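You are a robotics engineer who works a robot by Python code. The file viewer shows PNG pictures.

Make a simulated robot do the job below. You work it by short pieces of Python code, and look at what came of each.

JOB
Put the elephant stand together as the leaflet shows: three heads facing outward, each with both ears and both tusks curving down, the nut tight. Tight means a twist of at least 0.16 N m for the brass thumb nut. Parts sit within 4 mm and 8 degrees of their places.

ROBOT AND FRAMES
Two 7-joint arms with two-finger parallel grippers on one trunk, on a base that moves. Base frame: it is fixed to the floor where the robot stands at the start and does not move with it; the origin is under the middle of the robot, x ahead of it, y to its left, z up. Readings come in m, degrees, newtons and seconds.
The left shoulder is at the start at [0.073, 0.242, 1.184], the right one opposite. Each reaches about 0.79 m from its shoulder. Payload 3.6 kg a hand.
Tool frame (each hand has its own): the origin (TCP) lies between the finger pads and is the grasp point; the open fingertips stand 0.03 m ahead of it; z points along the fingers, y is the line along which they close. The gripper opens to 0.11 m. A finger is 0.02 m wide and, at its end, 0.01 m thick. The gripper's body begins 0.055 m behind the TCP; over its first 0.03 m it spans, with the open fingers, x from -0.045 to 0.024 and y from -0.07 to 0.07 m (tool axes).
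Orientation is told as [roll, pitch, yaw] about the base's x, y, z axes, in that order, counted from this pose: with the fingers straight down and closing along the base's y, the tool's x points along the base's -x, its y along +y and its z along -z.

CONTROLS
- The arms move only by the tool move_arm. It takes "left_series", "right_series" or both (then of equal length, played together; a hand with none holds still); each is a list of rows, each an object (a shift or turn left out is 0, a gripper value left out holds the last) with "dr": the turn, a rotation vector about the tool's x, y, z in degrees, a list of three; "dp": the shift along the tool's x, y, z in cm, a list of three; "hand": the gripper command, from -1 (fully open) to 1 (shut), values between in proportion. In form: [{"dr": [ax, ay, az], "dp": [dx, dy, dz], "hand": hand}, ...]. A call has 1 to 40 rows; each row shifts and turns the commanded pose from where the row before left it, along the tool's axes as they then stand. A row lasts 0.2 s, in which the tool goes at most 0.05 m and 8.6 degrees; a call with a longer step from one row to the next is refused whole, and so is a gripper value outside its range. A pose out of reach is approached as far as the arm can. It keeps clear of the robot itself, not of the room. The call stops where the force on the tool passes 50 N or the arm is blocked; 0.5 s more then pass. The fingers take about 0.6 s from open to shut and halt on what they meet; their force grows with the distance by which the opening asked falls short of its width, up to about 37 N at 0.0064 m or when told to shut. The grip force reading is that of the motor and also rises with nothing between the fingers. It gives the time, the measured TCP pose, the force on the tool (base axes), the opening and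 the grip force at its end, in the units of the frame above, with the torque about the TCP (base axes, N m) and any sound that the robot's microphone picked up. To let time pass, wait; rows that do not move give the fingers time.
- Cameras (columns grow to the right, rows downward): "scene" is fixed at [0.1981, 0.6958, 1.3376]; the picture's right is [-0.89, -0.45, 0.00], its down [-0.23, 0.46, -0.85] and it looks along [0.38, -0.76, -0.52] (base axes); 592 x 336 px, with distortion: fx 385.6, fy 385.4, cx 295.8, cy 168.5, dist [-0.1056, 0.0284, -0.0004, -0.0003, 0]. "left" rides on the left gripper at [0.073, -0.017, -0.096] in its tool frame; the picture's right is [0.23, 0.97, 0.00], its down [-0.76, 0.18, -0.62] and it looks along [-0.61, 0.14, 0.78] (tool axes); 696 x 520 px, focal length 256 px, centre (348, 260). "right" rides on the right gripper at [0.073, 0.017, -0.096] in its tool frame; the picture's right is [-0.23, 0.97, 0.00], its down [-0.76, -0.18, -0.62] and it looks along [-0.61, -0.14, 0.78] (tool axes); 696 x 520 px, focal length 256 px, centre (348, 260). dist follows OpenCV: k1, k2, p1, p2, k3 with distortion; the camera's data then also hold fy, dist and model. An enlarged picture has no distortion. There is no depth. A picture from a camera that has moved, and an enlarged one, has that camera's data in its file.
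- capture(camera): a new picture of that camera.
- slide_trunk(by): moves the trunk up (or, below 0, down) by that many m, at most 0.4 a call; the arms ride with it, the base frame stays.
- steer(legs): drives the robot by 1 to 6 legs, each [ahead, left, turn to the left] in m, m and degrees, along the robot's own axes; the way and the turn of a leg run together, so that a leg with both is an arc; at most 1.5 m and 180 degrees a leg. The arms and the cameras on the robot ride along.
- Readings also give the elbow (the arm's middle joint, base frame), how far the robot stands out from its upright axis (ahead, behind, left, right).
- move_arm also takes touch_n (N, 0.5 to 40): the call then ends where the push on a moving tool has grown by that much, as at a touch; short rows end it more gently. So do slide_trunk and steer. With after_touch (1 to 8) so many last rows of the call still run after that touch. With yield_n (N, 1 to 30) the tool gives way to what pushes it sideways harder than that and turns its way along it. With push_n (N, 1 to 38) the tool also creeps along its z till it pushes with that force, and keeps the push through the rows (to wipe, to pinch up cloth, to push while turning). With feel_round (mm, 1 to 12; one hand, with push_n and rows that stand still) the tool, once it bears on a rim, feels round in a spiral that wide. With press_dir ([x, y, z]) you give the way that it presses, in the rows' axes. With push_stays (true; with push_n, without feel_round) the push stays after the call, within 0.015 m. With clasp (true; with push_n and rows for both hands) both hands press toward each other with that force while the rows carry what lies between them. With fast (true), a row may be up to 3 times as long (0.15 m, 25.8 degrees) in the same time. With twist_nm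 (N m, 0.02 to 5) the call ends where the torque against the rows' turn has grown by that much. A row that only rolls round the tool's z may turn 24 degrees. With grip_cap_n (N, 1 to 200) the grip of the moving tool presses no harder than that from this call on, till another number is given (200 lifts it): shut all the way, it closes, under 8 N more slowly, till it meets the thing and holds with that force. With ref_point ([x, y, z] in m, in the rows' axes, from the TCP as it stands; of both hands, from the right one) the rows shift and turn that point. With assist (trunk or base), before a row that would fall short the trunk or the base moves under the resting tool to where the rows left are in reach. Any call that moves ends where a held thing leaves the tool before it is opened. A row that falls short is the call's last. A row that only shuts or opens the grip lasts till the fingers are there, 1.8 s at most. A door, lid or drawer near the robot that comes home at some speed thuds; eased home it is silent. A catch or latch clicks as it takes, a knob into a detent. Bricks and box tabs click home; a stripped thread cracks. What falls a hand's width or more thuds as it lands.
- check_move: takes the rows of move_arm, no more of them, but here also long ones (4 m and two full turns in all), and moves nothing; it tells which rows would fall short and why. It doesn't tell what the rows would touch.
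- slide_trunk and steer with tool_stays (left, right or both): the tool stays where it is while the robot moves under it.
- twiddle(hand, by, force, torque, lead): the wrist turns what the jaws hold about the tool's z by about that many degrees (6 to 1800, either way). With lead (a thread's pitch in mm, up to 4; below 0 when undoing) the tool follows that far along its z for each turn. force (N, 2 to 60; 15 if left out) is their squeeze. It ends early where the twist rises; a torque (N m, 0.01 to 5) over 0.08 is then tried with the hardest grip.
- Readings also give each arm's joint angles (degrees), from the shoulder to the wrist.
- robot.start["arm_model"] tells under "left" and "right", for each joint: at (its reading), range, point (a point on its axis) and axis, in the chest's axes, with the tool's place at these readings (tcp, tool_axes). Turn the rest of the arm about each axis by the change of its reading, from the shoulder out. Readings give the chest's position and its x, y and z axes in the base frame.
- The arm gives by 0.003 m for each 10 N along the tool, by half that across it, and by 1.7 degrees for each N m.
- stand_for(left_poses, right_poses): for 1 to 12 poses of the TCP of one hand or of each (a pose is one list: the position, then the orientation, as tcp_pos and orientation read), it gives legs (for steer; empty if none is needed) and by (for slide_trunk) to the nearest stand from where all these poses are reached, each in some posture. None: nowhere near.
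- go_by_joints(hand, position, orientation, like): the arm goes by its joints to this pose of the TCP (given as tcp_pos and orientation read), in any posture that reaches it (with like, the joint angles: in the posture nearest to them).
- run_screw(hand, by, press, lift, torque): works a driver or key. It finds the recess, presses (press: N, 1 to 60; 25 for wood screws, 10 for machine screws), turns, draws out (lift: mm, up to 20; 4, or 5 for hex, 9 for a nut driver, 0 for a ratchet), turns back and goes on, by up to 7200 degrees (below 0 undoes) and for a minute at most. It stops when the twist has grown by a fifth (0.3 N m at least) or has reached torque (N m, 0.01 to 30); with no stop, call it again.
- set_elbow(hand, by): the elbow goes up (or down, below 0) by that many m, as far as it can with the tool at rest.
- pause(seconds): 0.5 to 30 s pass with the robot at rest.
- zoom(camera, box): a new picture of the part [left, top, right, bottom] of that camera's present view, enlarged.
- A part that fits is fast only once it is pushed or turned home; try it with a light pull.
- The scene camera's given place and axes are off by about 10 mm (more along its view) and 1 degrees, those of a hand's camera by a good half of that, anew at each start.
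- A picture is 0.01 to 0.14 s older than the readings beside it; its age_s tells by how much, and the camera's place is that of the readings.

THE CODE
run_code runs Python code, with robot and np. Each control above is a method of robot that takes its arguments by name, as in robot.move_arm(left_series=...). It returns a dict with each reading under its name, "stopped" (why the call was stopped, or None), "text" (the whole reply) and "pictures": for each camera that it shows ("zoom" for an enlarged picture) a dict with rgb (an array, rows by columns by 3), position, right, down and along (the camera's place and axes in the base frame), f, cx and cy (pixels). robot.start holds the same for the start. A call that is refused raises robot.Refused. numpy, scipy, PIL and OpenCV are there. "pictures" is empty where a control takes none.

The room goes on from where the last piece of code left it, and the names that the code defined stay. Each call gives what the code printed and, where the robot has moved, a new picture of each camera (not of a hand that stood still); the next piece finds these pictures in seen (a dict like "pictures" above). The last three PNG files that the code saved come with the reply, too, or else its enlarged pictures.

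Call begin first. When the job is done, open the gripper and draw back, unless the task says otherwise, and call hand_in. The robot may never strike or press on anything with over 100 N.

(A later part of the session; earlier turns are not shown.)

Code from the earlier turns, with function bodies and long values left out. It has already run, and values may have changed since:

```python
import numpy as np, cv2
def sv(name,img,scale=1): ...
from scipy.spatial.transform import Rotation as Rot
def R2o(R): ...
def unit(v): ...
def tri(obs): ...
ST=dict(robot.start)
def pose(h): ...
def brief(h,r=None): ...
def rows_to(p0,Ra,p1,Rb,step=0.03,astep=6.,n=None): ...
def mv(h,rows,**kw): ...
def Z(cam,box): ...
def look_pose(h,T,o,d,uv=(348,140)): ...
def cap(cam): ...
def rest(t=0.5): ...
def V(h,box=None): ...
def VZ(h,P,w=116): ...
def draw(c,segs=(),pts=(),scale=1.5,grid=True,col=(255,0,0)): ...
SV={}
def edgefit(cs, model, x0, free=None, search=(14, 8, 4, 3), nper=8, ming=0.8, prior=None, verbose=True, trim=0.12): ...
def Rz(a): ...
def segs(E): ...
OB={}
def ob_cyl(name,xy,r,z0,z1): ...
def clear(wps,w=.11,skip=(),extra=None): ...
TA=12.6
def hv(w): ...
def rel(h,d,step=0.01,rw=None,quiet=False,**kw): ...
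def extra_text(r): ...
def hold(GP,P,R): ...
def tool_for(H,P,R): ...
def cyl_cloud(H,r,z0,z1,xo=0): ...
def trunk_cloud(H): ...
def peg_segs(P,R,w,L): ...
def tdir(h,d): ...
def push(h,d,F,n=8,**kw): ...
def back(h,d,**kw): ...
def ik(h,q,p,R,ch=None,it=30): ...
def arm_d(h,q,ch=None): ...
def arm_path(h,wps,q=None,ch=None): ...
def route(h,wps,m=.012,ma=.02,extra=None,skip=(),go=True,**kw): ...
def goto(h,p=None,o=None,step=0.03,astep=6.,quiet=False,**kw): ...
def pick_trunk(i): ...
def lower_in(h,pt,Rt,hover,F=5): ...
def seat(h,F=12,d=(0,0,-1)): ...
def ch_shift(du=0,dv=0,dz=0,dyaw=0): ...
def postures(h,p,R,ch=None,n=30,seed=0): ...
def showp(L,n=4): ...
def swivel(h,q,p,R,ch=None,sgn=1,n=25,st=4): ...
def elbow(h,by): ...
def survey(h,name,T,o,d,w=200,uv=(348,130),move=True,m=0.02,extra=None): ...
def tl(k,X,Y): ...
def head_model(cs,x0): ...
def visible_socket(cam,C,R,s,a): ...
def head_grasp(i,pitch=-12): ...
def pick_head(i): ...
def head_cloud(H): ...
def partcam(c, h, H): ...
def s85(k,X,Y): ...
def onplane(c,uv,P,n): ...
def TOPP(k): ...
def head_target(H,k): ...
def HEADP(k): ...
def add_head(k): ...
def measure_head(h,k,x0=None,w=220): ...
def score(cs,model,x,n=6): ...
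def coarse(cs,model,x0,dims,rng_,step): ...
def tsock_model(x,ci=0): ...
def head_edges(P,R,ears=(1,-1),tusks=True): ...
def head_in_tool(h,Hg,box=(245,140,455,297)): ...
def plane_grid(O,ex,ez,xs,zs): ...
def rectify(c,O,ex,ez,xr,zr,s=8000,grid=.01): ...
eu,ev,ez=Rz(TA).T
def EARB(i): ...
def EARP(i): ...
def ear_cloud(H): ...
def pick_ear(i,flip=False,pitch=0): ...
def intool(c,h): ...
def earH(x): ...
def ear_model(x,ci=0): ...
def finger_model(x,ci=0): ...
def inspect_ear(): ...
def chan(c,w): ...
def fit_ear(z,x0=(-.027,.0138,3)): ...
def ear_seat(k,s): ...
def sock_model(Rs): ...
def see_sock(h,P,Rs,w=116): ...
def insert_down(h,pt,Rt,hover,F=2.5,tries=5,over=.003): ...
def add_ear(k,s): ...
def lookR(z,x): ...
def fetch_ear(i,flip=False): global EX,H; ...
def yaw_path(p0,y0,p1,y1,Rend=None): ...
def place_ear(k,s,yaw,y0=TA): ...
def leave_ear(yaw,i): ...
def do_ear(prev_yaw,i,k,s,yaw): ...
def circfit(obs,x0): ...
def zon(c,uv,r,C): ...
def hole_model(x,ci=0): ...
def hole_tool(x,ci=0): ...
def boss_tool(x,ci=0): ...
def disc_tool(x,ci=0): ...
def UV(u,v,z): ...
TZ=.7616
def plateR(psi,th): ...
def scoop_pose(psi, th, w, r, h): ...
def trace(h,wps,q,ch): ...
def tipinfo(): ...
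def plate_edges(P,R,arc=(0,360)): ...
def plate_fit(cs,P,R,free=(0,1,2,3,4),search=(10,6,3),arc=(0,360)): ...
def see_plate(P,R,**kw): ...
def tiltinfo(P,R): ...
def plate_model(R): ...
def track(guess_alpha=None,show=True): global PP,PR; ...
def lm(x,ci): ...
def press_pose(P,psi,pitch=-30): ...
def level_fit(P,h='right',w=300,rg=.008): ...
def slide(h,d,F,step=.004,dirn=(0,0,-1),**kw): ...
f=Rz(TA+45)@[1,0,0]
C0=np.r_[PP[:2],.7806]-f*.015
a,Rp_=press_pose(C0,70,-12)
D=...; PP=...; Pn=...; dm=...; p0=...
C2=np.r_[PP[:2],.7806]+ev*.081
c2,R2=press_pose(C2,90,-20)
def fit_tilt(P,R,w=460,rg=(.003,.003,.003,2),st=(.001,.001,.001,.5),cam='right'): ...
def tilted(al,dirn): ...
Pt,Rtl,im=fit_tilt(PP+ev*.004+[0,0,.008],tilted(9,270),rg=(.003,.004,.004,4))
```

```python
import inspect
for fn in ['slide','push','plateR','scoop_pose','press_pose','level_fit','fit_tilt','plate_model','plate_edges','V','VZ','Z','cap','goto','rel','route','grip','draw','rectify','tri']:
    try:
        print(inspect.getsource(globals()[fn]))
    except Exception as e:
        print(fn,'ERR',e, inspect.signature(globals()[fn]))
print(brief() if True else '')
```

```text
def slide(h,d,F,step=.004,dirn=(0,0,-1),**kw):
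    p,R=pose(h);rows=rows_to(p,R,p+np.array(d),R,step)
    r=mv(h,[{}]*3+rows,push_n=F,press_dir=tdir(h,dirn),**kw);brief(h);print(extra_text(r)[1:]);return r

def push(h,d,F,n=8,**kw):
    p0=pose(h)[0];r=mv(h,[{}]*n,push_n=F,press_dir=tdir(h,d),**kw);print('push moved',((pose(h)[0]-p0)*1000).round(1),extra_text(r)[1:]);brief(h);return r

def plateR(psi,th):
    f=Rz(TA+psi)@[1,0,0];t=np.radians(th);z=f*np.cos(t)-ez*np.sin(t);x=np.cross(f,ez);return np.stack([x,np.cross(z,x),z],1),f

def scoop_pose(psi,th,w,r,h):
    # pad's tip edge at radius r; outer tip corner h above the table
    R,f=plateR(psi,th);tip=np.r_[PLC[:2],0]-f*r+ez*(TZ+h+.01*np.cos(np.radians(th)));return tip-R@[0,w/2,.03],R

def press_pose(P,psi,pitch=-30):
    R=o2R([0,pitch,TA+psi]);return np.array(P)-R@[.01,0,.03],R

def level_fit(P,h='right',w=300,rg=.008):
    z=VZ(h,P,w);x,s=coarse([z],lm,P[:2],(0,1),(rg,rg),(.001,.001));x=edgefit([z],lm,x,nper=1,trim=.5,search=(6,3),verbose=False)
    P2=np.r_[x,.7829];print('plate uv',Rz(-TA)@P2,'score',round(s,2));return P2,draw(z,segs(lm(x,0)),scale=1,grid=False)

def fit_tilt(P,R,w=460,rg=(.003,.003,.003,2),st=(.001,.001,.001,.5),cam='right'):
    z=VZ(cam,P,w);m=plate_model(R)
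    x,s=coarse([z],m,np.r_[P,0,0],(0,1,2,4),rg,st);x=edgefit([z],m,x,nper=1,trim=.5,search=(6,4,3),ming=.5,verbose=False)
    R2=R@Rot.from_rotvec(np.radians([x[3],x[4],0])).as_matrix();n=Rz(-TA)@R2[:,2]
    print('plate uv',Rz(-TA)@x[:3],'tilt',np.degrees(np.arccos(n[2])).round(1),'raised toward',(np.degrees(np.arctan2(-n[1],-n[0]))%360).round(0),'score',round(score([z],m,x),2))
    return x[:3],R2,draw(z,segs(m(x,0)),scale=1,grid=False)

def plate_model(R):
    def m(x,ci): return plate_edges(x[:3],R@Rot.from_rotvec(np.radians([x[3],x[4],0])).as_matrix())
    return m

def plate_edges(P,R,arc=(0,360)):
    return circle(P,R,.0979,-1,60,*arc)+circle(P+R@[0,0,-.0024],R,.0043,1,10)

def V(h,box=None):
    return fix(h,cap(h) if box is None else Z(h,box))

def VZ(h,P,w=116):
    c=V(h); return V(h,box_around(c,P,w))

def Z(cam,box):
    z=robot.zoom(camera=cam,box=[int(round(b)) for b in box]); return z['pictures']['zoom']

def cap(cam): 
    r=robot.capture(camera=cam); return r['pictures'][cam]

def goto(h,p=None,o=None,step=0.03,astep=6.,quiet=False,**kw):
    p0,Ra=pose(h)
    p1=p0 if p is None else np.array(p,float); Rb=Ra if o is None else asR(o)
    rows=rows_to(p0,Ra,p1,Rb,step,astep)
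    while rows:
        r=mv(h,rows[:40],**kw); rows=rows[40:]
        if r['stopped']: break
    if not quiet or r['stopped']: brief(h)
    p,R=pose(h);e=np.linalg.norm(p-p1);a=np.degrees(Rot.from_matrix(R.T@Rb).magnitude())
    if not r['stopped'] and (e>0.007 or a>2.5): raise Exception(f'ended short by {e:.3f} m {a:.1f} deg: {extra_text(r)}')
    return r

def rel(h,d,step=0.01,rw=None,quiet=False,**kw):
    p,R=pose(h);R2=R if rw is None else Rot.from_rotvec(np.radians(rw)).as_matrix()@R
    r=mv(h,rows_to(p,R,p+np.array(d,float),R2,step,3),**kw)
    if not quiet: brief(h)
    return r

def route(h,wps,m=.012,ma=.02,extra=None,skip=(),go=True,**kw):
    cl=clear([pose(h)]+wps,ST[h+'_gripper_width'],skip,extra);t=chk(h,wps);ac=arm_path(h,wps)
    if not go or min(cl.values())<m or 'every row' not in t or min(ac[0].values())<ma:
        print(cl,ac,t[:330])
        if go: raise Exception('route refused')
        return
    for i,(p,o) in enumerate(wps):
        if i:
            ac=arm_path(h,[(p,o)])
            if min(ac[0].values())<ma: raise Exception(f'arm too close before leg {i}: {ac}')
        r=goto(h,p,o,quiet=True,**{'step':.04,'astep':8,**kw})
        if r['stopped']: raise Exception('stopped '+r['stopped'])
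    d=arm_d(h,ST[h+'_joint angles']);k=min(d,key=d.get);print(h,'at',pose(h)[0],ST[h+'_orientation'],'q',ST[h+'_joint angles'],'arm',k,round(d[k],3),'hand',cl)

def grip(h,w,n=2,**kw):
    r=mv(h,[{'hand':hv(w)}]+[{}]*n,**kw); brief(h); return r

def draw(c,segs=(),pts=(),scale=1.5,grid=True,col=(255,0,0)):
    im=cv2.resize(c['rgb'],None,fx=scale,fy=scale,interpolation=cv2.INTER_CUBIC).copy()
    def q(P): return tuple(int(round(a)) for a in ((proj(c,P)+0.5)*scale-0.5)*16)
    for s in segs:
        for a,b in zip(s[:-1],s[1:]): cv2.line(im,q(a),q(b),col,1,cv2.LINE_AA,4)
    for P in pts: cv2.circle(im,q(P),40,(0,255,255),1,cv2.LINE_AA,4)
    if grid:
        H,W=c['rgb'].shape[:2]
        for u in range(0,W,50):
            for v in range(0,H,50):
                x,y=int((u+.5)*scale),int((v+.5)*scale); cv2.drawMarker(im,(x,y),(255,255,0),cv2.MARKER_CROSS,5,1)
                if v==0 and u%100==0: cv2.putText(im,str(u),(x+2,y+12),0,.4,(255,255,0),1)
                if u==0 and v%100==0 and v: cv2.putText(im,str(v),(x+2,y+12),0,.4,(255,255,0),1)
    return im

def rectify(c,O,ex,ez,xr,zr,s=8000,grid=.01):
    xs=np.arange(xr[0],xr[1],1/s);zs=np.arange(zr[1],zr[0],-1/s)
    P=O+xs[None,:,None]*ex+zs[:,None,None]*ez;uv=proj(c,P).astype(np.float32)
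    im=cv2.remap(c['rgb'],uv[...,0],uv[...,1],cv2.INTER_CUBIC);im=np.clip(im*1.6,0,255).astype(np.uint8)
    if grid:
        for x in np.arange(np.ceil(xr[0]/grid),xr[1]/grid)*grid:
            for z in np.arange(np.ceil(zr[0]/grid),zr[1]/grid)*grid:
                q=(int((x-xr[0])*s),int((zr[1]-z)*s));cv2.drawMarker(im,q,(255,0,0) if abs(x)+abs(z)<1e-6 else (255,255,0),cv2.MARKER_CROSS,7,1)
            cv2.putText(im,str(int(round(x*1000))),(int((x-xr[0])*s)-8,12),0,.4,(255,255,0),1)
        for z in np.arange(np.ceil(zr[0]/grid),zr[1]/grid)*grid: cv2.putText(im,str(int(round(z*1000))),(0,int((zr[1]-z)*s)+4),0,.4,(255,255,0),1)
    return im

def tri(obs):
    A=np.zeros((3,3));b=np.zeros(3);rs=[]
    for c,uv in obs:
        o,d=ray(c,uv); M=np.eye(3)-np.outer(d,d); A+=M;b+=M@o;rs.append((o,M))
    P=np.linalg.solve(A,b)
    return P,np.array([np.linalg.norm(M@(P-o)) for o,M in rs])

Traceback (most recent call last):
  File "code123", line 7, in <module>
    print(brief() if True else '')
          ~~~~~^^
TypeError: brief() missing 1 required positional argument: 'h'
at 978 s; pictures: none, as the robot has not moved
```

```python
rest(.5);brief('right');brief('left')
cr=V('right');cl_=V('left');cs=cap('scene')
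sv('a',draw(cr,scale=1.5),1);sv('b',draw(cl_,scale=1.5),1);sv('c',cs['rgb'],2)
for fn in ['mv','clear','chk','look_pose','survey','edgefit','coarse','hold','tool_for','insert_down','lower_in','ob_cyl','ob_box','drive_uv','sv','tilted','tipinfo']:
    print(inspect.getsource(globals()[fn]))
```

```text
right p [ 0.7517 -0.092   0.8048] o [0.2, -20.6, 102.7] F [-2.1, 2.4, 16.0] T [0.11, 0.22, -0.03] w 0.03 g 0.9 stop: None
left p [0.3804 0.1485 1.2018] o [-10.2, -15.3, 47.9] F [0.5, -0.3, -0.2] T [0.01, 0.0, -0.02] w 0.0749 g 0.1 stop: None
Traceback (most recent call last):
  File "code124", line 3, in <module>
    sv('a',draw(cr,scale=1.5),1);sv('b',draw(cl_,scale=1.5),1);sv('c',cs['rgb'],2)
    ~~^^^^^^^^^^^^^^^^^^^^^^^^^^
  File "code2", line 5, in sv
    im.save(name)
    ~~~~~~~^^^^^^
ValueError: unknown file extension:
at 978 s; pictures: scene
```

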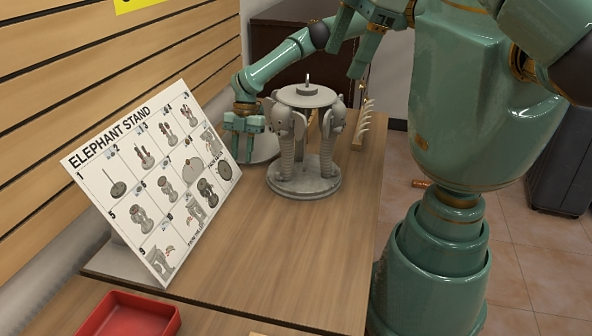

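```python
sv('a.png',draw(cr,scale=1.5),1);sv('b.png',draw(cl_,scale=1.5),1);sv('c.png',cs['rgb'],2)
```

```text
at 978 s; pictures: a.png, b.png, c.png
```

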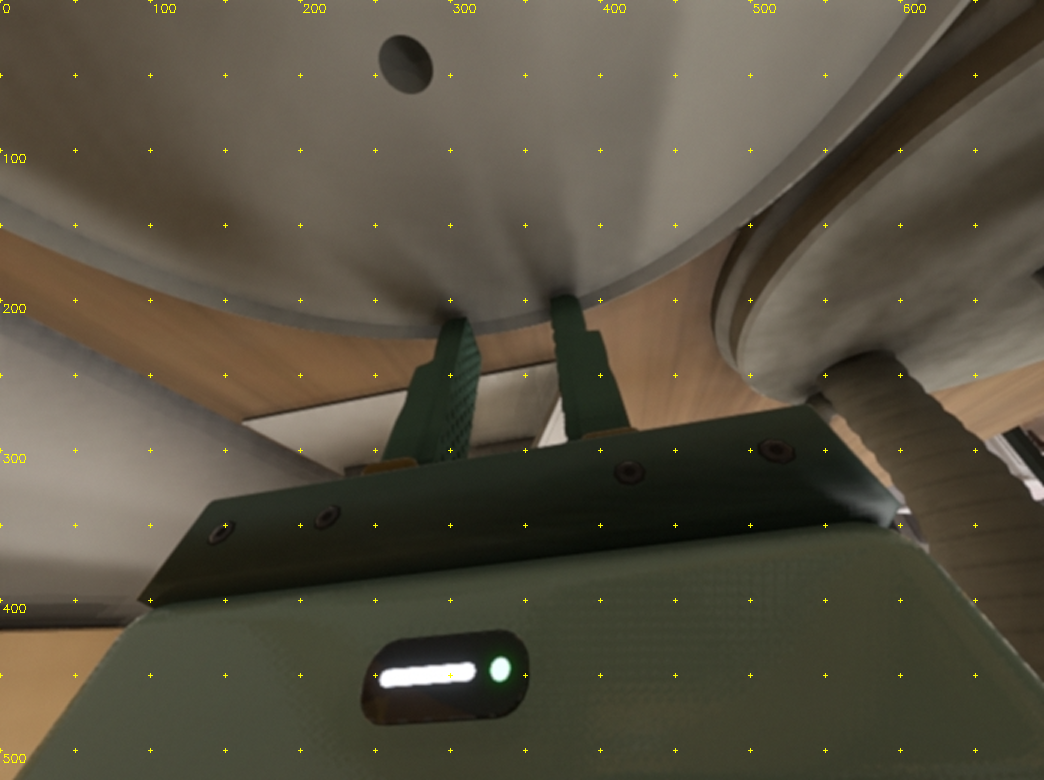

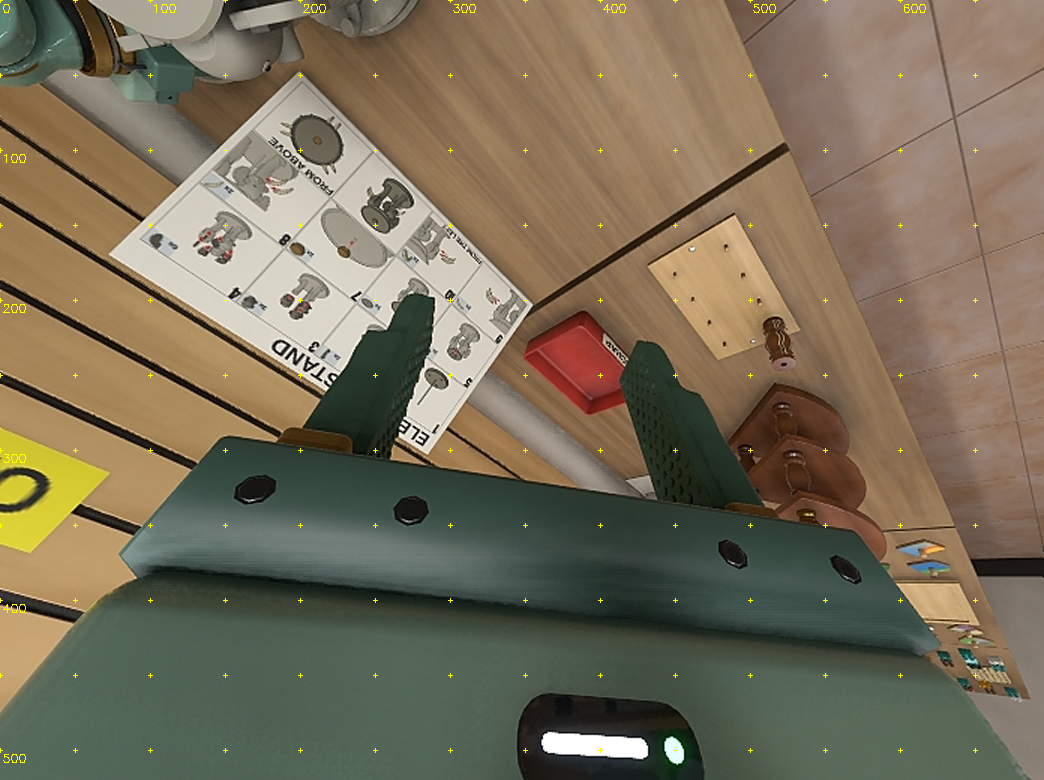

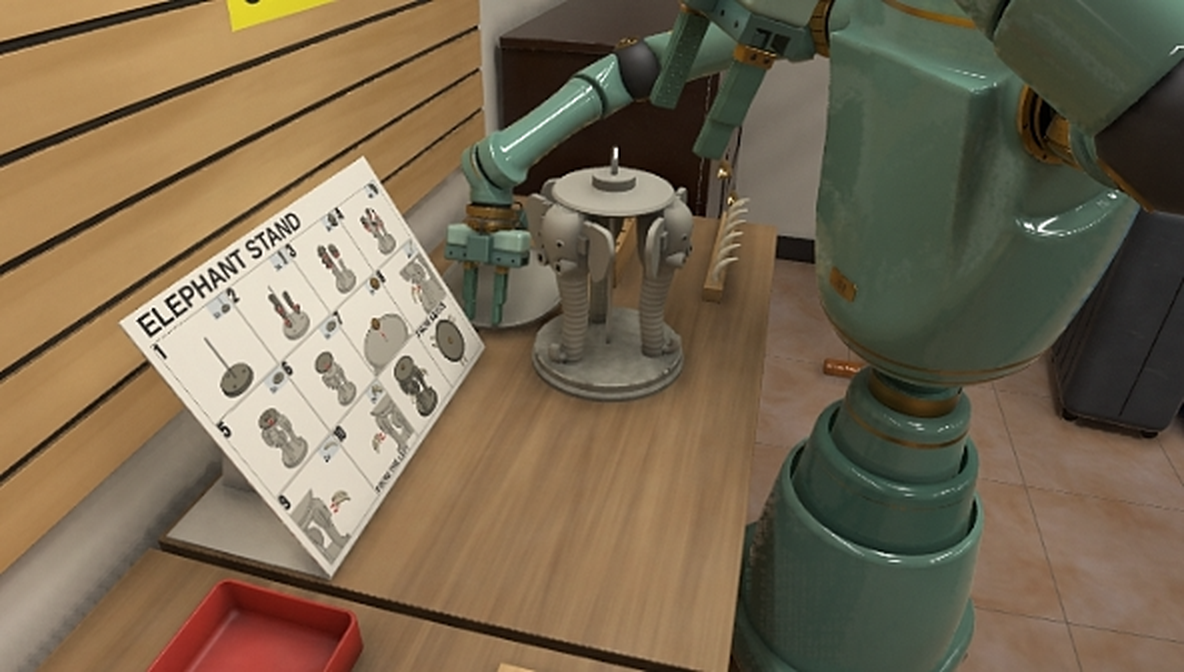

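```python
def holepx(box=(200,0,360,120)):
    z=V('right',box);g=cv2.GaussianBlur(z['rgb'].mean(2).astype(np.float32),(0,0),2)
    bg=cv2.medianBlur(g.astype(np.uint8),151).astype(np.float32);m=((bg-g)>10).astype(np.uint8)
    n,lab,st,ce=cv2.connectedComponentsWithStats(m);k=1+np.argmax(st[1:,4]);s=(box[2]-box[0])/g.shape[1]
    return np.array(box[:2])+ce[k]*s,st[k,4]*s*s,z,ce[k]
print(holepx()[:2])
slide('right',-ev*0.014,19)
rest(.5);print(holepx()[:2]);print(Rz(-TA)@pose('right')[0])
```

```text
(array([272.7368,  41.4098]), np.float64(673.5896419606289))
right p [ 0.755  -0.1043  0.8046] o [0.0, -20.8, 102.7] F [-1.0, 5.9, 18.0] T [0.16, 0.18, -0.06] w 0.03 g 0.8 stop: None
[]
(array([273.2067,  43.7324]), np.float64(650.6011362135025))
[ 0.7141 -0.2665  0.8046]
at 980 s; pictures: scene, right, 1939_zoom.png, 1942_zoom.png
```

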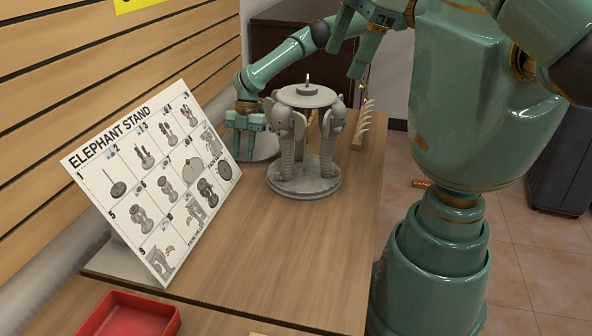

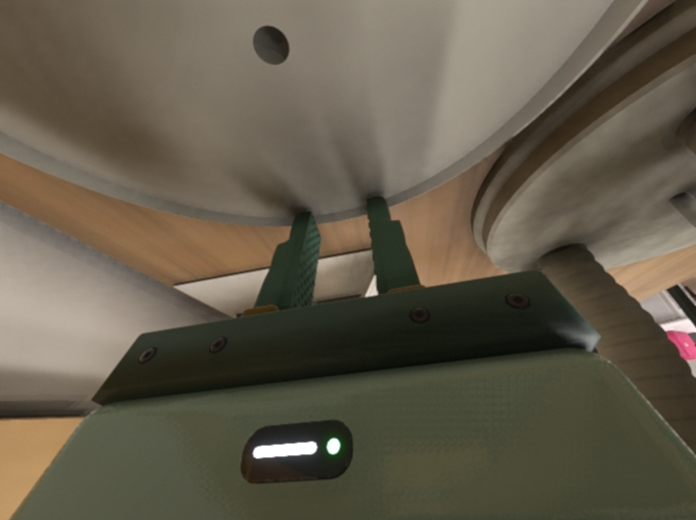

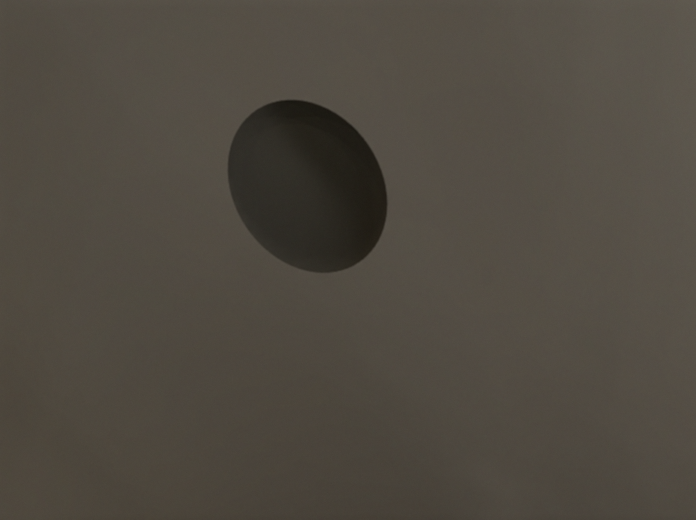

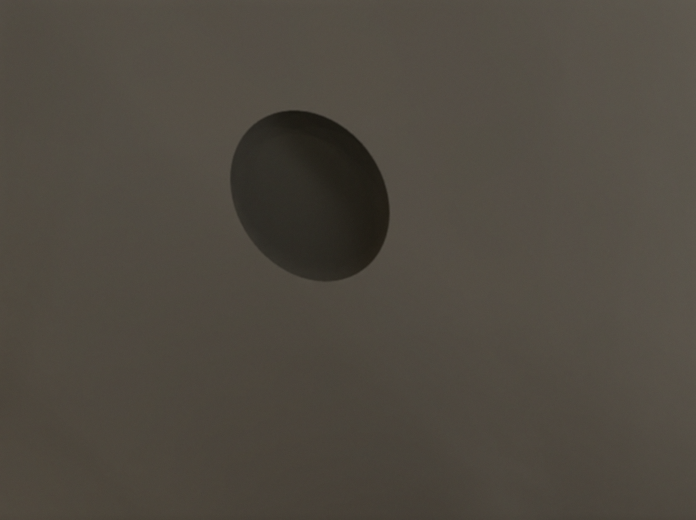

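```python
for i in range(2):
    slide('right',-ev*0.015,19)
    rest(.5);print(holepx()[:2]);print(Rz(-TA)@pose('right')[0])
print({k:OB[k] for k in ['trunks','ears','nut','tusks','plate']})
sv('c.png',Z('scene',(200,80,350,200))['rgb'])
```

```text
right p [ 0.7574 -0.1188  0.8036] o [-0.1, -20.9, 102.9] F [-1.2, 6.7, 18.2] T [0.18, 0.16, -0.03] w 0.0303 g 0.5 stop: None
[]
(array([273.4328,  44.2537]), np.float64(660.9591755846214))
[ 0.7133 -0.2812  0.8036]
right p [ 0.761  -0.1319  0.804 ] o [-0.3, -20.9, 102.9] F [-1.3, 6.7, 19.6] T [0.21, 0.18, -0.02] w 0.0303 g 0.5 stop: None
[]
(array([273.7101,  44.7859]), np.float64(699.3790461091293))
[ 0.7139 -0.2947  0.8039]
{'trunks': ('b', array([ 0.811 , -0.4007,  0.772 ]), array([[ 0.9759, -0.2181,  0.    ],
       [ 0.2181,  0.9759,  0.    ],
       [ 0.    ,  0.    ,  1.    ]]), array([0.028, 0.124, 0.011])), 'ears': ('b', array([ 0.6749, -0.4383,  0.795 ]), array([[ 0.9759, -0.2181,  0.    ],
       [ 0.2181,  0.9759,  0.    ],
       [ 0.    ,  0.    ,  1.    ]]), array([0.009, 0.154, 0.034])), 'nut': ('c', array([ 0.9338, -0.2811]), 0.018, 0.76, 0.79), 'tusks': ('b', array([ 0.51, -0.48,  0.8 ]), array([[ 0.9848, -0.1736,  0.    ],
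       [ 0.1736,  0.9848,  0.    ],
       [ 0.    ,  0.    ,  1.    ]]), array([0.04, 0.17, 0.04])), 'plate': ('c', array([ 0.7708, -0.1727]), 0.098, 0.76, 0.784)}
at 985 s; pictures: scene, right, c.png
```

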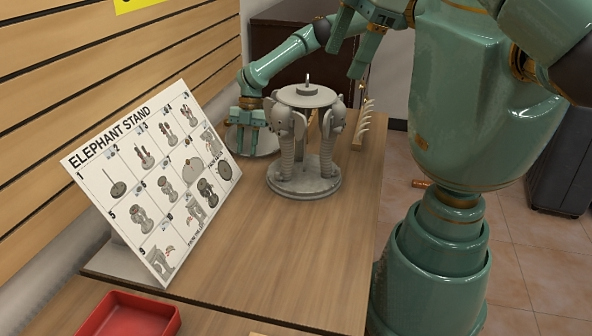

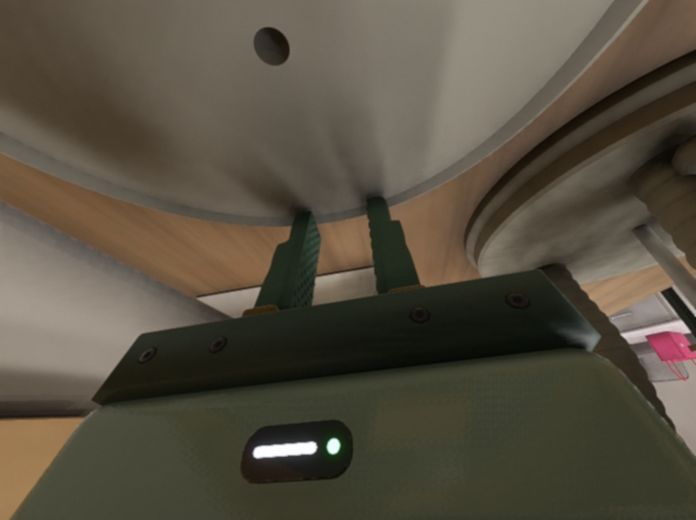

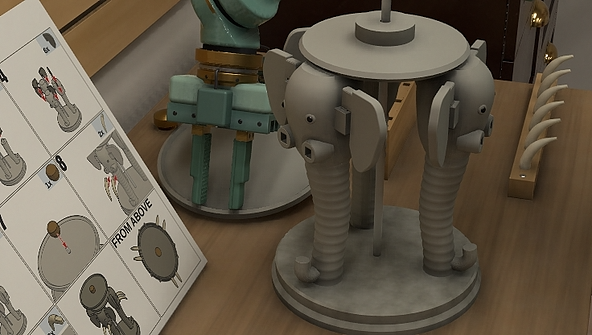

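```python
slide('right',-ev*0.011-eu*0.005,19)
rest(.5);print(holepx()[:2]);print(Rz(-TA)@pose('right')[0])
for i in range(8):
    rel('right',[0,0,.0025],step=.00125);
    if ST['right_wrist_force'][2]<0.6: break
rest(.5);print(holepx()[:2])
sv('c.png',Z('scene',(200,80,350,200))['rgb'])
```

```text
right p [ 0.7588 -0.1452  0.8048] o [-0.5, -20.8, 103.1] F [1.2, 6.8, 19.5] T [0.21, 0.09, 0.02] w 0.0303 g 0.1 stop: None
[]
(array([274.0778,  45.8592]), np.float64(689.2323952966045))
[ 0.7089 -0.3072  0.8048]
right p [ 0.7588 -0.1463  0.8053] o [-0.3, -20.4, 103.0] F [0.7, 2.9, 16.0] T [0.11, 0.06, 0.09] w 0.0303 g 0.2 stop: None
right p [ 0.7595 -0.1464  0.8051] o [-0.1, -20.3, 103.0] F [1.8, 4.0, 9.2] T [0.11, -0.04, 0.03] w 0.0301 g 0.0 stop: None
right p [ 0.7582 -0.1491  0.8062] o [-0.2, -20.3, 103.0] F [0.0, 0.6, 8.7] T [-0.02, 0.08, -0.05] w 0.0301 g 0.0 stop: None
right p [ 0.7593 -0.1488  0.8081] o [0.1, -20.0, 102.9] F [-0.3, -0.2, 6.3] T [-0.03, 0.03, 0.0] w 0.0301 g 0.4 stop: None
right p [ 0.7593 -0.1489  0.8081] o [0.1, -20.0, 102.9] F [0.2, 1.6, 1.5] T [-0.07, 0.01, -0.03] w 0.0301 g 0.1 stop: None
right p [ 0.7587 -0.1498  0.8104] o [0.1, -19.8, 102.9] F [0.7, 0.0, 0.8] T [0.03, 0.0, -0.01] w 0.0301 g 0.1 stop: None
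right p [ 0.7597 -0.1493  0.8121] o [0.1, -19.8, 102.9] F [1.3, 0.0, -0.2] T [-0.03, 0.05, -0.02] w 0.0301 g 0.1 stop: None
(array([272.5158,  22.6207]), np.float64(770.1942132382085))
at 993 s; pictures: scene, right, c.png
```

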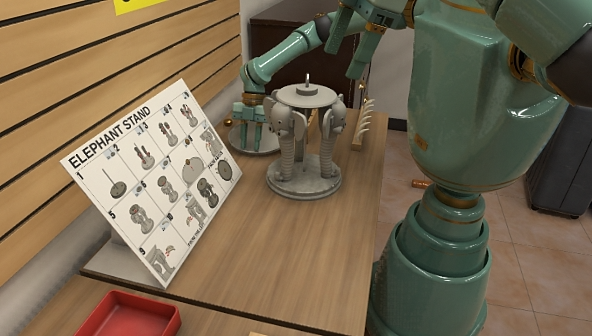

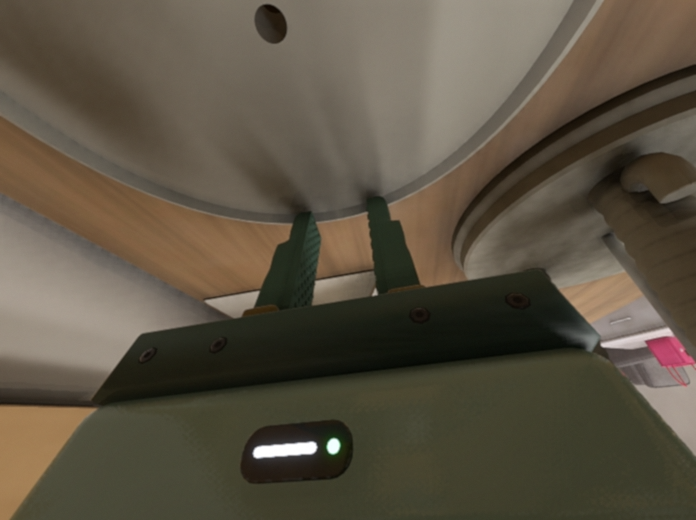

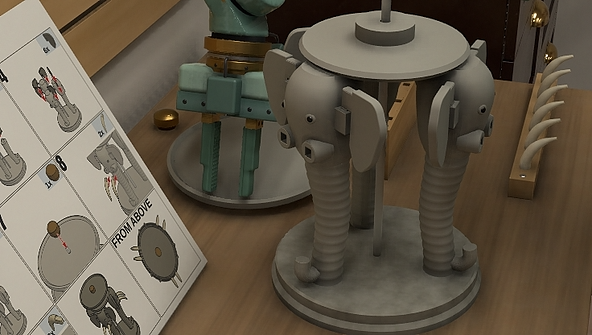

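```python
rel('right',[0,0,.02],quiet=True)
rest(.5);c1=V('right');sv('a.png',draw(c1,scale=1.3))
p,R=pose('right')
ob_cyl('plate',UV(.709,-.389,0),.1,.76,.81)
route('right',[(p+[0,0,.08]-ev*.03,R)],skip=('plate',))
rest(.5);c2=V('right');sv('b.png',draw(c2,scale=1.3))
```

```text
right at [ 0.7662 -0.1798  0.9117] [-0.2, -19.8, 102.8] q [79.1, 58.8, -81.3, 93.3, 111.7, -77.4, -9.6] arm H1 0.13 hand {'table': 0.041, 'E11': 0.045, 'H1': 0.045, 'S1': 0.063}
at 996 s; pictures: scene, right, a.png, b.png
```

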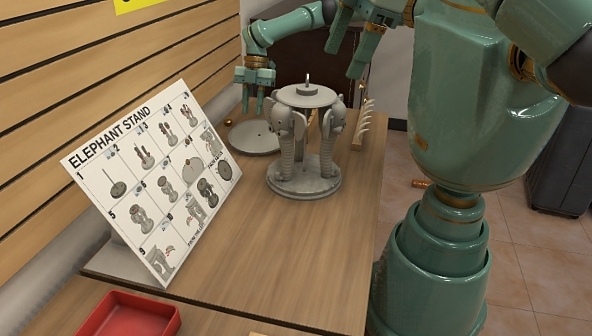

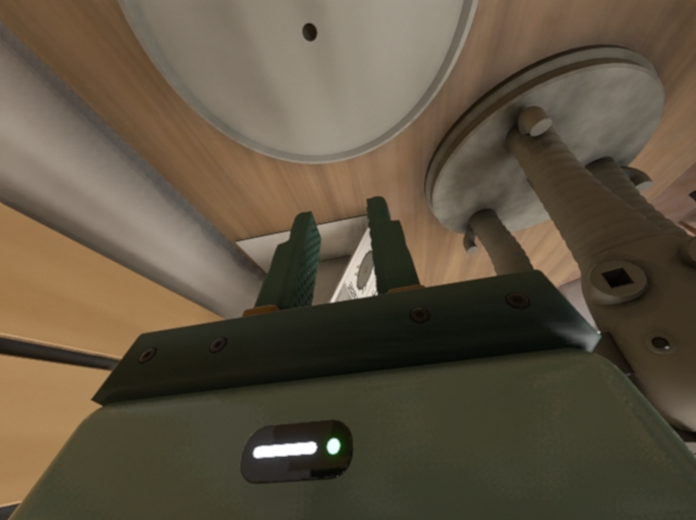

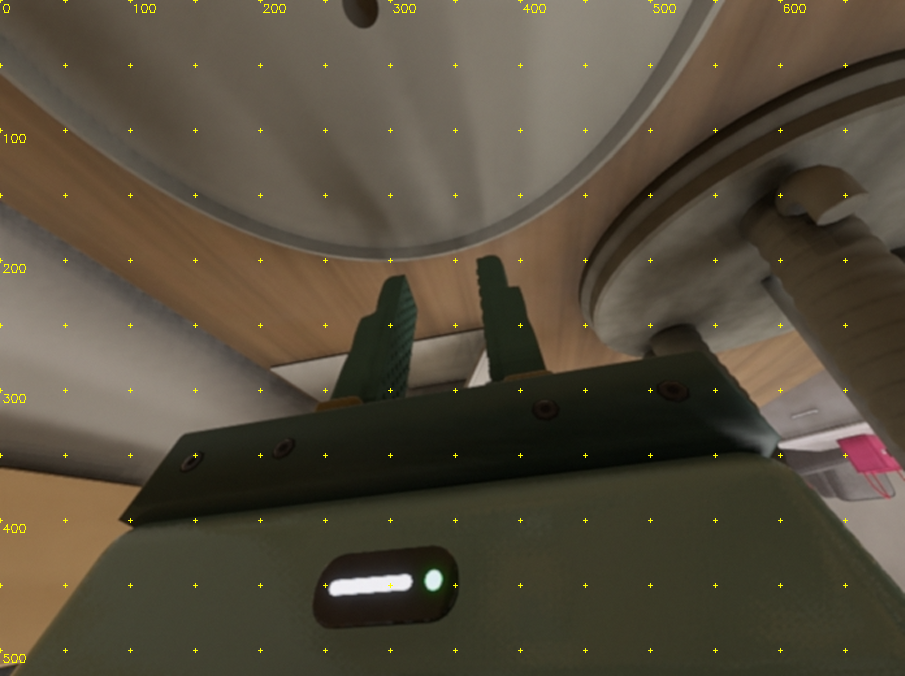

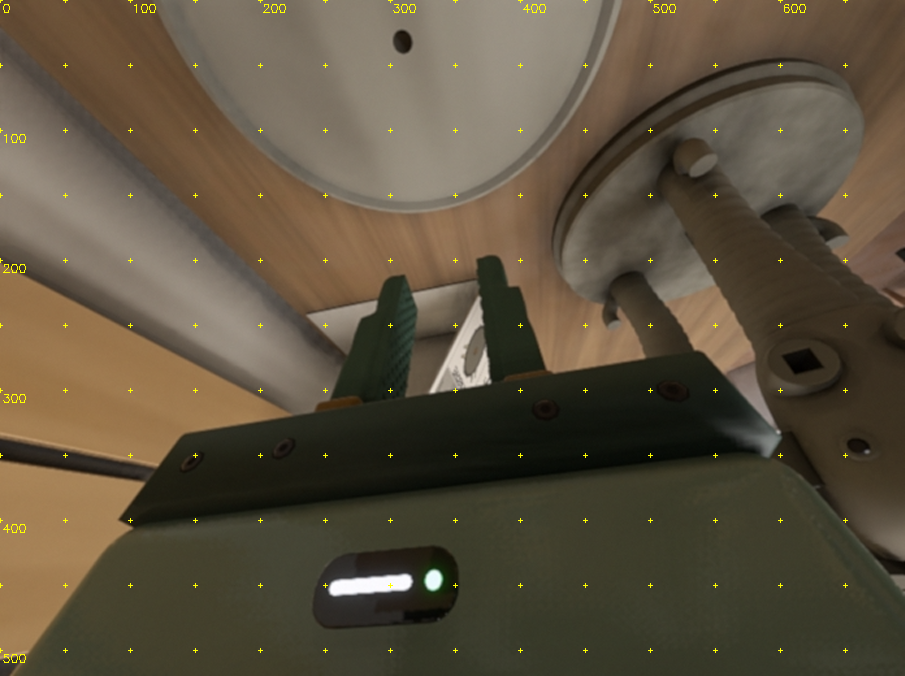

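```python
Tp=UV(.709,-.389,.79)
for o,d in [([0,0,TA+90],.25),([0,0,TA+50],.26),(plateR(50,40)[0],.25)]:
    print(o if len(o)==3 and np.ndim(o)==1 else R2o(o));route('right',[(look_pose('right',Tp,o,d,(348,110)),o)],go=False)
print(plateR(50,40))
```

```text
[0, 0, 102.6]
{'H1': 0.055, 'E11': 0.061, 'plate': 0.07, 'S1': 0.071} ({'H1': 0.132, 'E11': 0.143, 'disc': 0.151}, array([  91.,   51.,  -89.,   88.,  117., -102.,    7.]), np.float64(0.0)) every row is in reach
[0, 0, 62.6]
{'H1': 0.055, 'E11': 0.065, 'plate': 0.07, 'S1': 0.072} ({'H1': 0.133, 'E11': 0.148, 'disc': 0.155}, array([  94.,   51.,  -92.,   84.,  120., -102.,   41.]), np.float64(0.0)) every row is in reach
[-50.    0.  152.6]
{'ears': 0.041, 'plate': 0.046, 'H1': 0.052, 'E11': 0.065} ({'cab': 0.083, 'H1': 0.119, 'disc': 0.142}, array([ 57.,  94., -91., 131.,   6., -23., -10.]), np.float64(0.0001)) every row is in reach
(array([[ 0.8878, -0.2958,  0.3525],
       [-0.4602, -0.5707,  0.6801],
       [ 0.    , -0.766 , -0.6428]]), array([0.4602, 0.8878, 0.    ]))
at 996 s; pictures: scene
```

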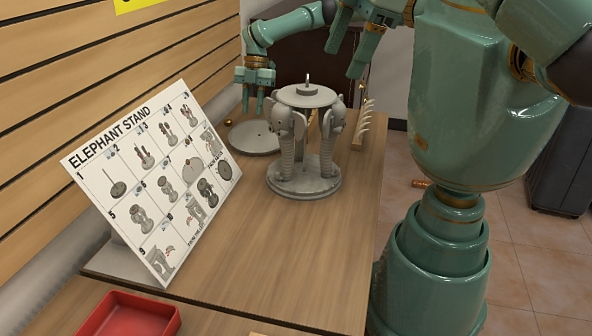

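```python
SV['pl2']=[]
for i,(o,d) in enumerate([([0,0,TA+90],.25),(plateR(50,40)[0],.27)]):
    z=survey('right','pl2',Tp,o,d,w=330,uv=(348,115))
    sv(f'v{i}.png',draw(z,scale=1.3))
sv('f.png',draw(z['fullview'],scale=1.3))
```

```text
at 1000 s; pictures: scene, right, v0.png, v1.png, f.png
```

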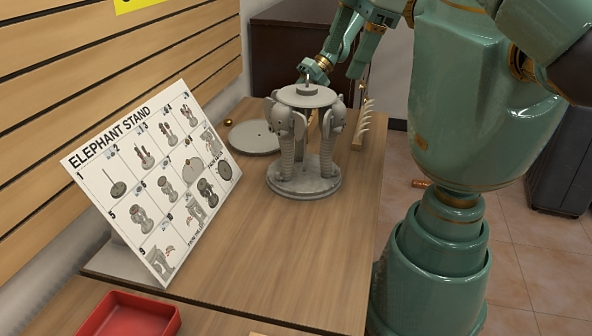

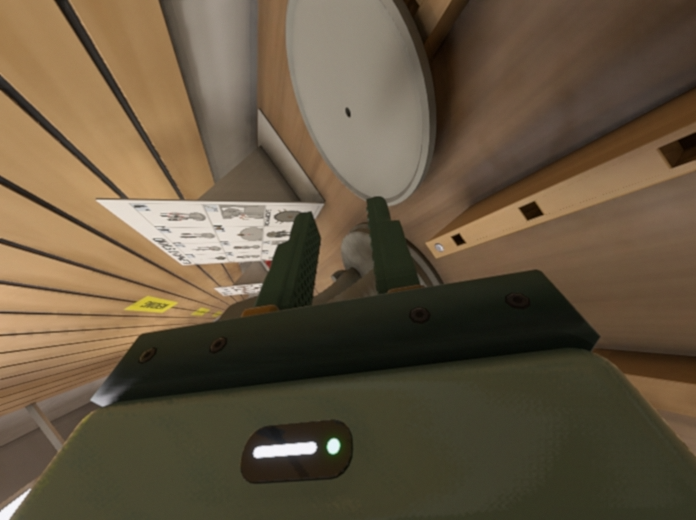

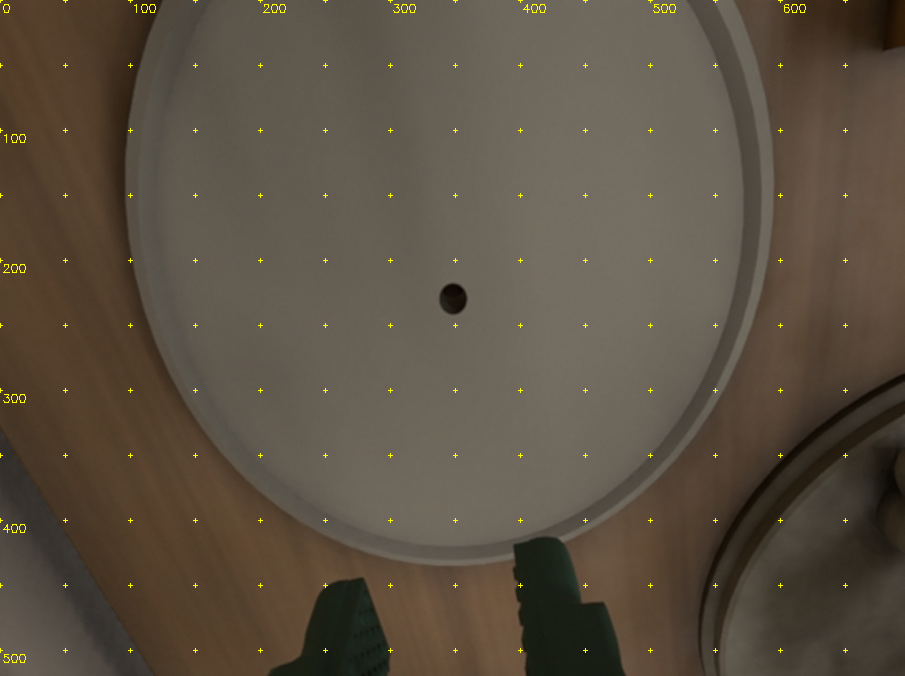

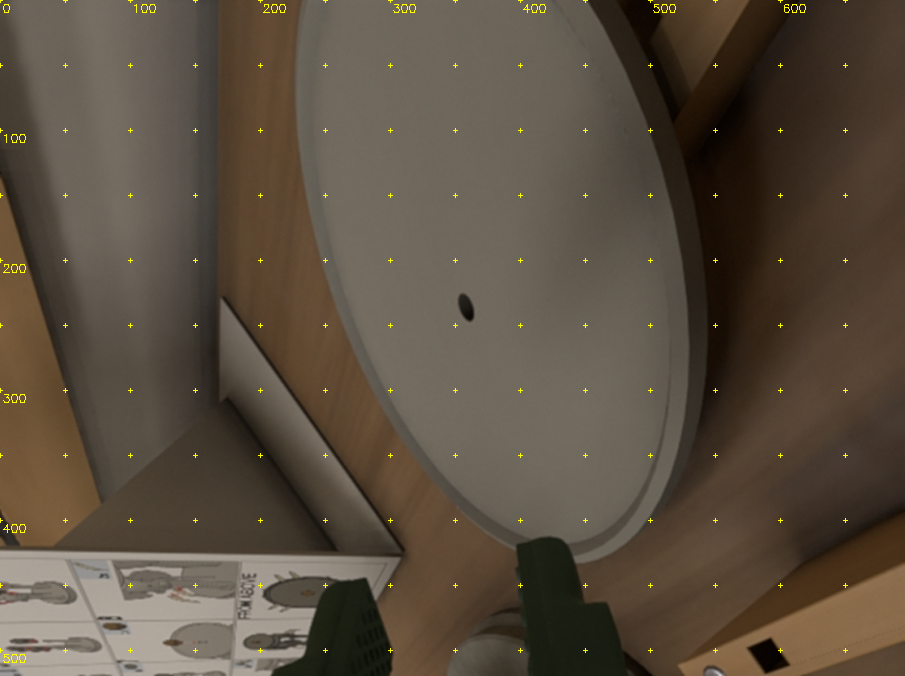

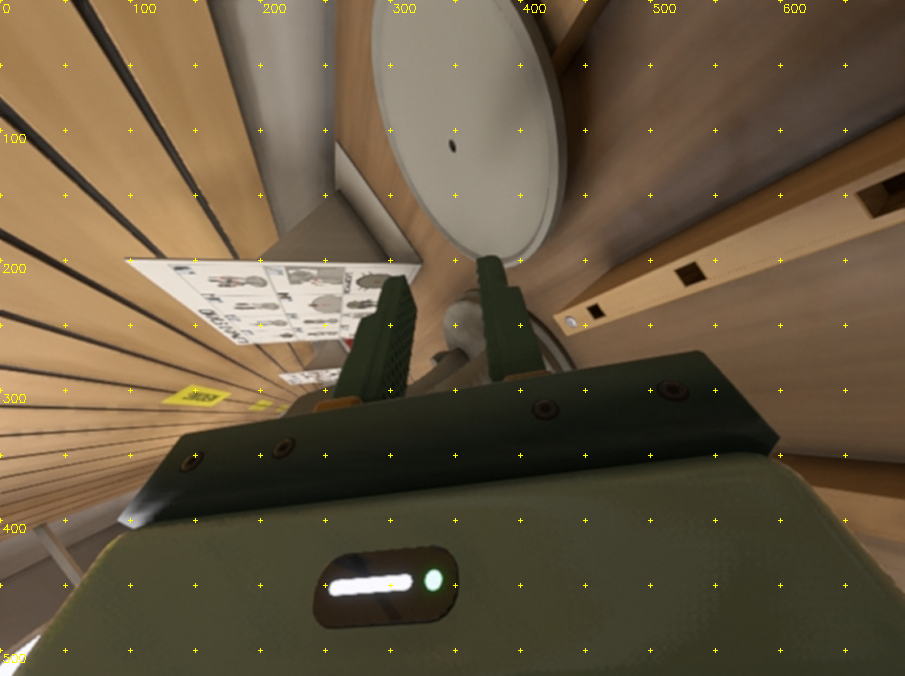

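```python
z0,z1=SV['pl2']
Ph,e=tri([(z0,(453/1.3,299/1.3)),(z1,(466/1.3,307/1.3))]);print(Rz(-TA)@Ph,e)
R0=tilted(8,270);m=plate_model(R0);x0=np.r_[Ph+R0@[0,0,.0024],0,0]
x,s=coarse([z0,z1],m,x0,(3,4),(5,6),(.5,.5));print(x,s)
x=edgefit([z0,z1],m,x,nper=1,trim=.5,search=(6,4,3),ming=.5)
PR=R0@Rot.from_rotvec(np.radians([x[3],x[4],0])).as_matrix();PC=x[:3];n=Rz(-TA)@PR[:,2]
print('plate uv',Rz(-TA)@PC,'tilt',np.degrees(np.arccos(n[2])).round(1),'raised toward',(np.degrees(np.arctan2(-n[1],-n[0]))%360).round(0))
for i,z in enumerate([z0,z1]): sv(f'v{i}.png',draw(z,segs(m(x,0)),scale=1.3,grid=False))
```

```text
[ 0.7087 -0.3903  0.7848] [0.0002 0.0002]
[ 0.7767 -0.226   0.7871  0.     -2.5   ] 0.6795857669670275
edgefit n 104 med 0.5 p90 0.77
plate uv [ 0.7084 -0.3908  0.7877] tilt 5.8 raised toward 272.0
at 1000 s; pictures: v0.png, v1.png
```

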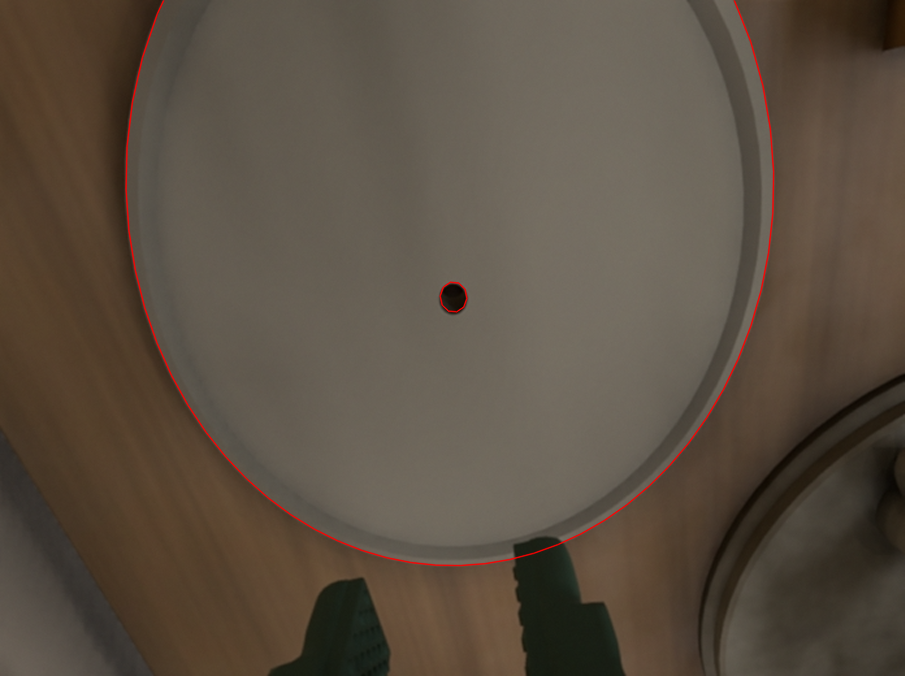

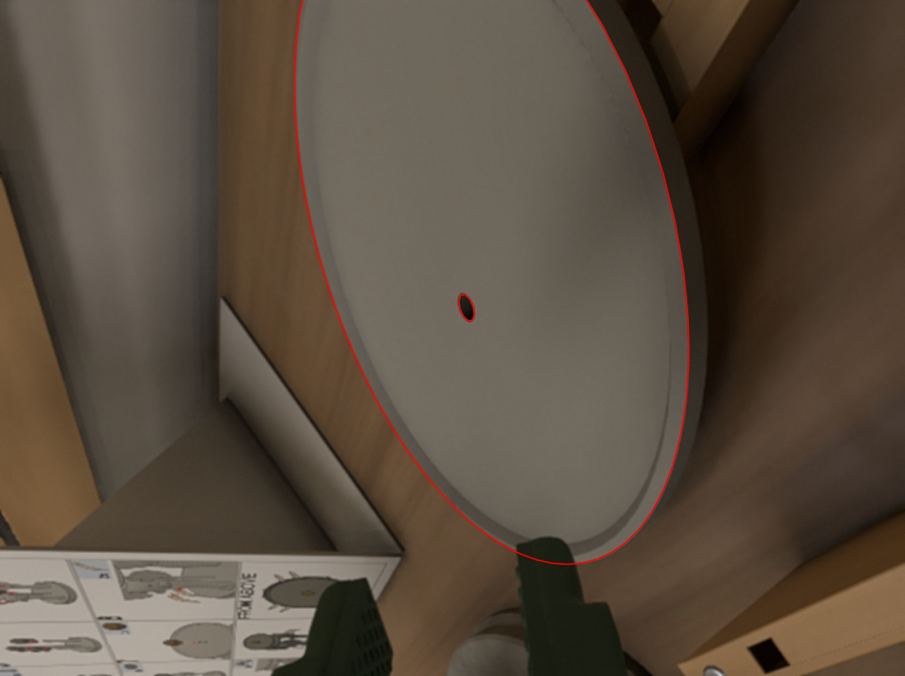

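```python
PLC=PC.copy()
def rim_pt(psi,dz=-.0118):
    f=Rz(TA+psi)@[1,0,0];g=unit(-f-PR[:,2]*(-f@PR[:,2]));return PC+g*.098+PR[:,2]*dz
def scoop2(psi,th,h=.0015,gap=.0005,w=.11):
    R,f=plateR(psi,th);t=np.radians(th);E=rim_pt(psi)-ez*gap
    ztip=TZ+h+.01*np.cos(t);L=(E[2]-ztip)/np.sin(t)
    tip=E+R[:,2]*L;return tip-R@[0,w/2,.03],R,L,tip
for psi in (45,50,54):
    for th in (20,24,28,32):
        p,R,L,tip=scoop2(psi,th)
        print(psi,th,'L',round(L*1000,1),'tip',(Rz(-TA)@tip).round(3),clear([(p,R)],.11,skip=('plate',)))
```

```text
45 20 L 28.5 tip [ 0.658 -0.442  0.772] {'ears': -0.009, 'table': 0.003, 'trunks': 0.011, 'tusks': 0.048}
45 24 L 24.6 tip [ 0.655 -0.445  0.772] {'ears': -0.008, 'table': 0.003, 'trunks': 0.014, 'tusks': 0.062}
45 28 L 22.0 tip [ 0.653 -0.447  0.772] {'ears': -0.008, 'table': 0.003, 'trunks': 0.016, 'tusks': 0.078}
45 32 L 20.1 tip [ 0.651 -0.449  0.772] {'ears': -0.008, 'table': 0.003, 'trunks': 0.018, 'tusks': 0.092}
50 20 L 30.2 tip [ 0.664 -0.445  0.772] {'ears': -0.009, 'table': 0.003, 'trunks': 0.005, 'tusks': 0.063}
50 24 L 26.1 tip [ 0.661 -0.448  0.772] {'ears': -0.009, 'table': 0.003, 'trunks': 0.008, 'tusks': 0.076}
50 28 L 23.2 tip [ 0.658 -0.451  0.772] {'ears': -0.008, 'table': 0.003, 'trunks': 0.01, 'tusks': 0.09}
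50 32 L 21.3 tip [ 0.657 -0.453  0.772] {'ears': -0.004, 'table': 0.003, 'trunks': 0.012, 'tusks': 0.104}
54 20 L 31.5 tip [ 0.668 -0.447  0.772] {'ears': -0.006, 'trunks': -0.0, 'table': 0.003, 'tusks': 0.077}
54 24 L 27.2 tip [ 0.665 -0.451  0.772] {'ears': -0.002, 'trunks': 0.003, 'table': 0.003, 'tusks': 0.088}
54 28 L 24.2 tip [ 0.663 -0.453  0.772] {'ears': 0.0, 'table': 0.003, 'trunks': 0.005, 'tusks': 0.102}
54 32 L 22.1 tip [ 0.662 -0.456  0.772] {'ears': 0.001, 'table': 0.003, 'trunks': 0.006, 'tusks': 0.115}
at 1000 s; pictures: none, as the robot has not moved
```

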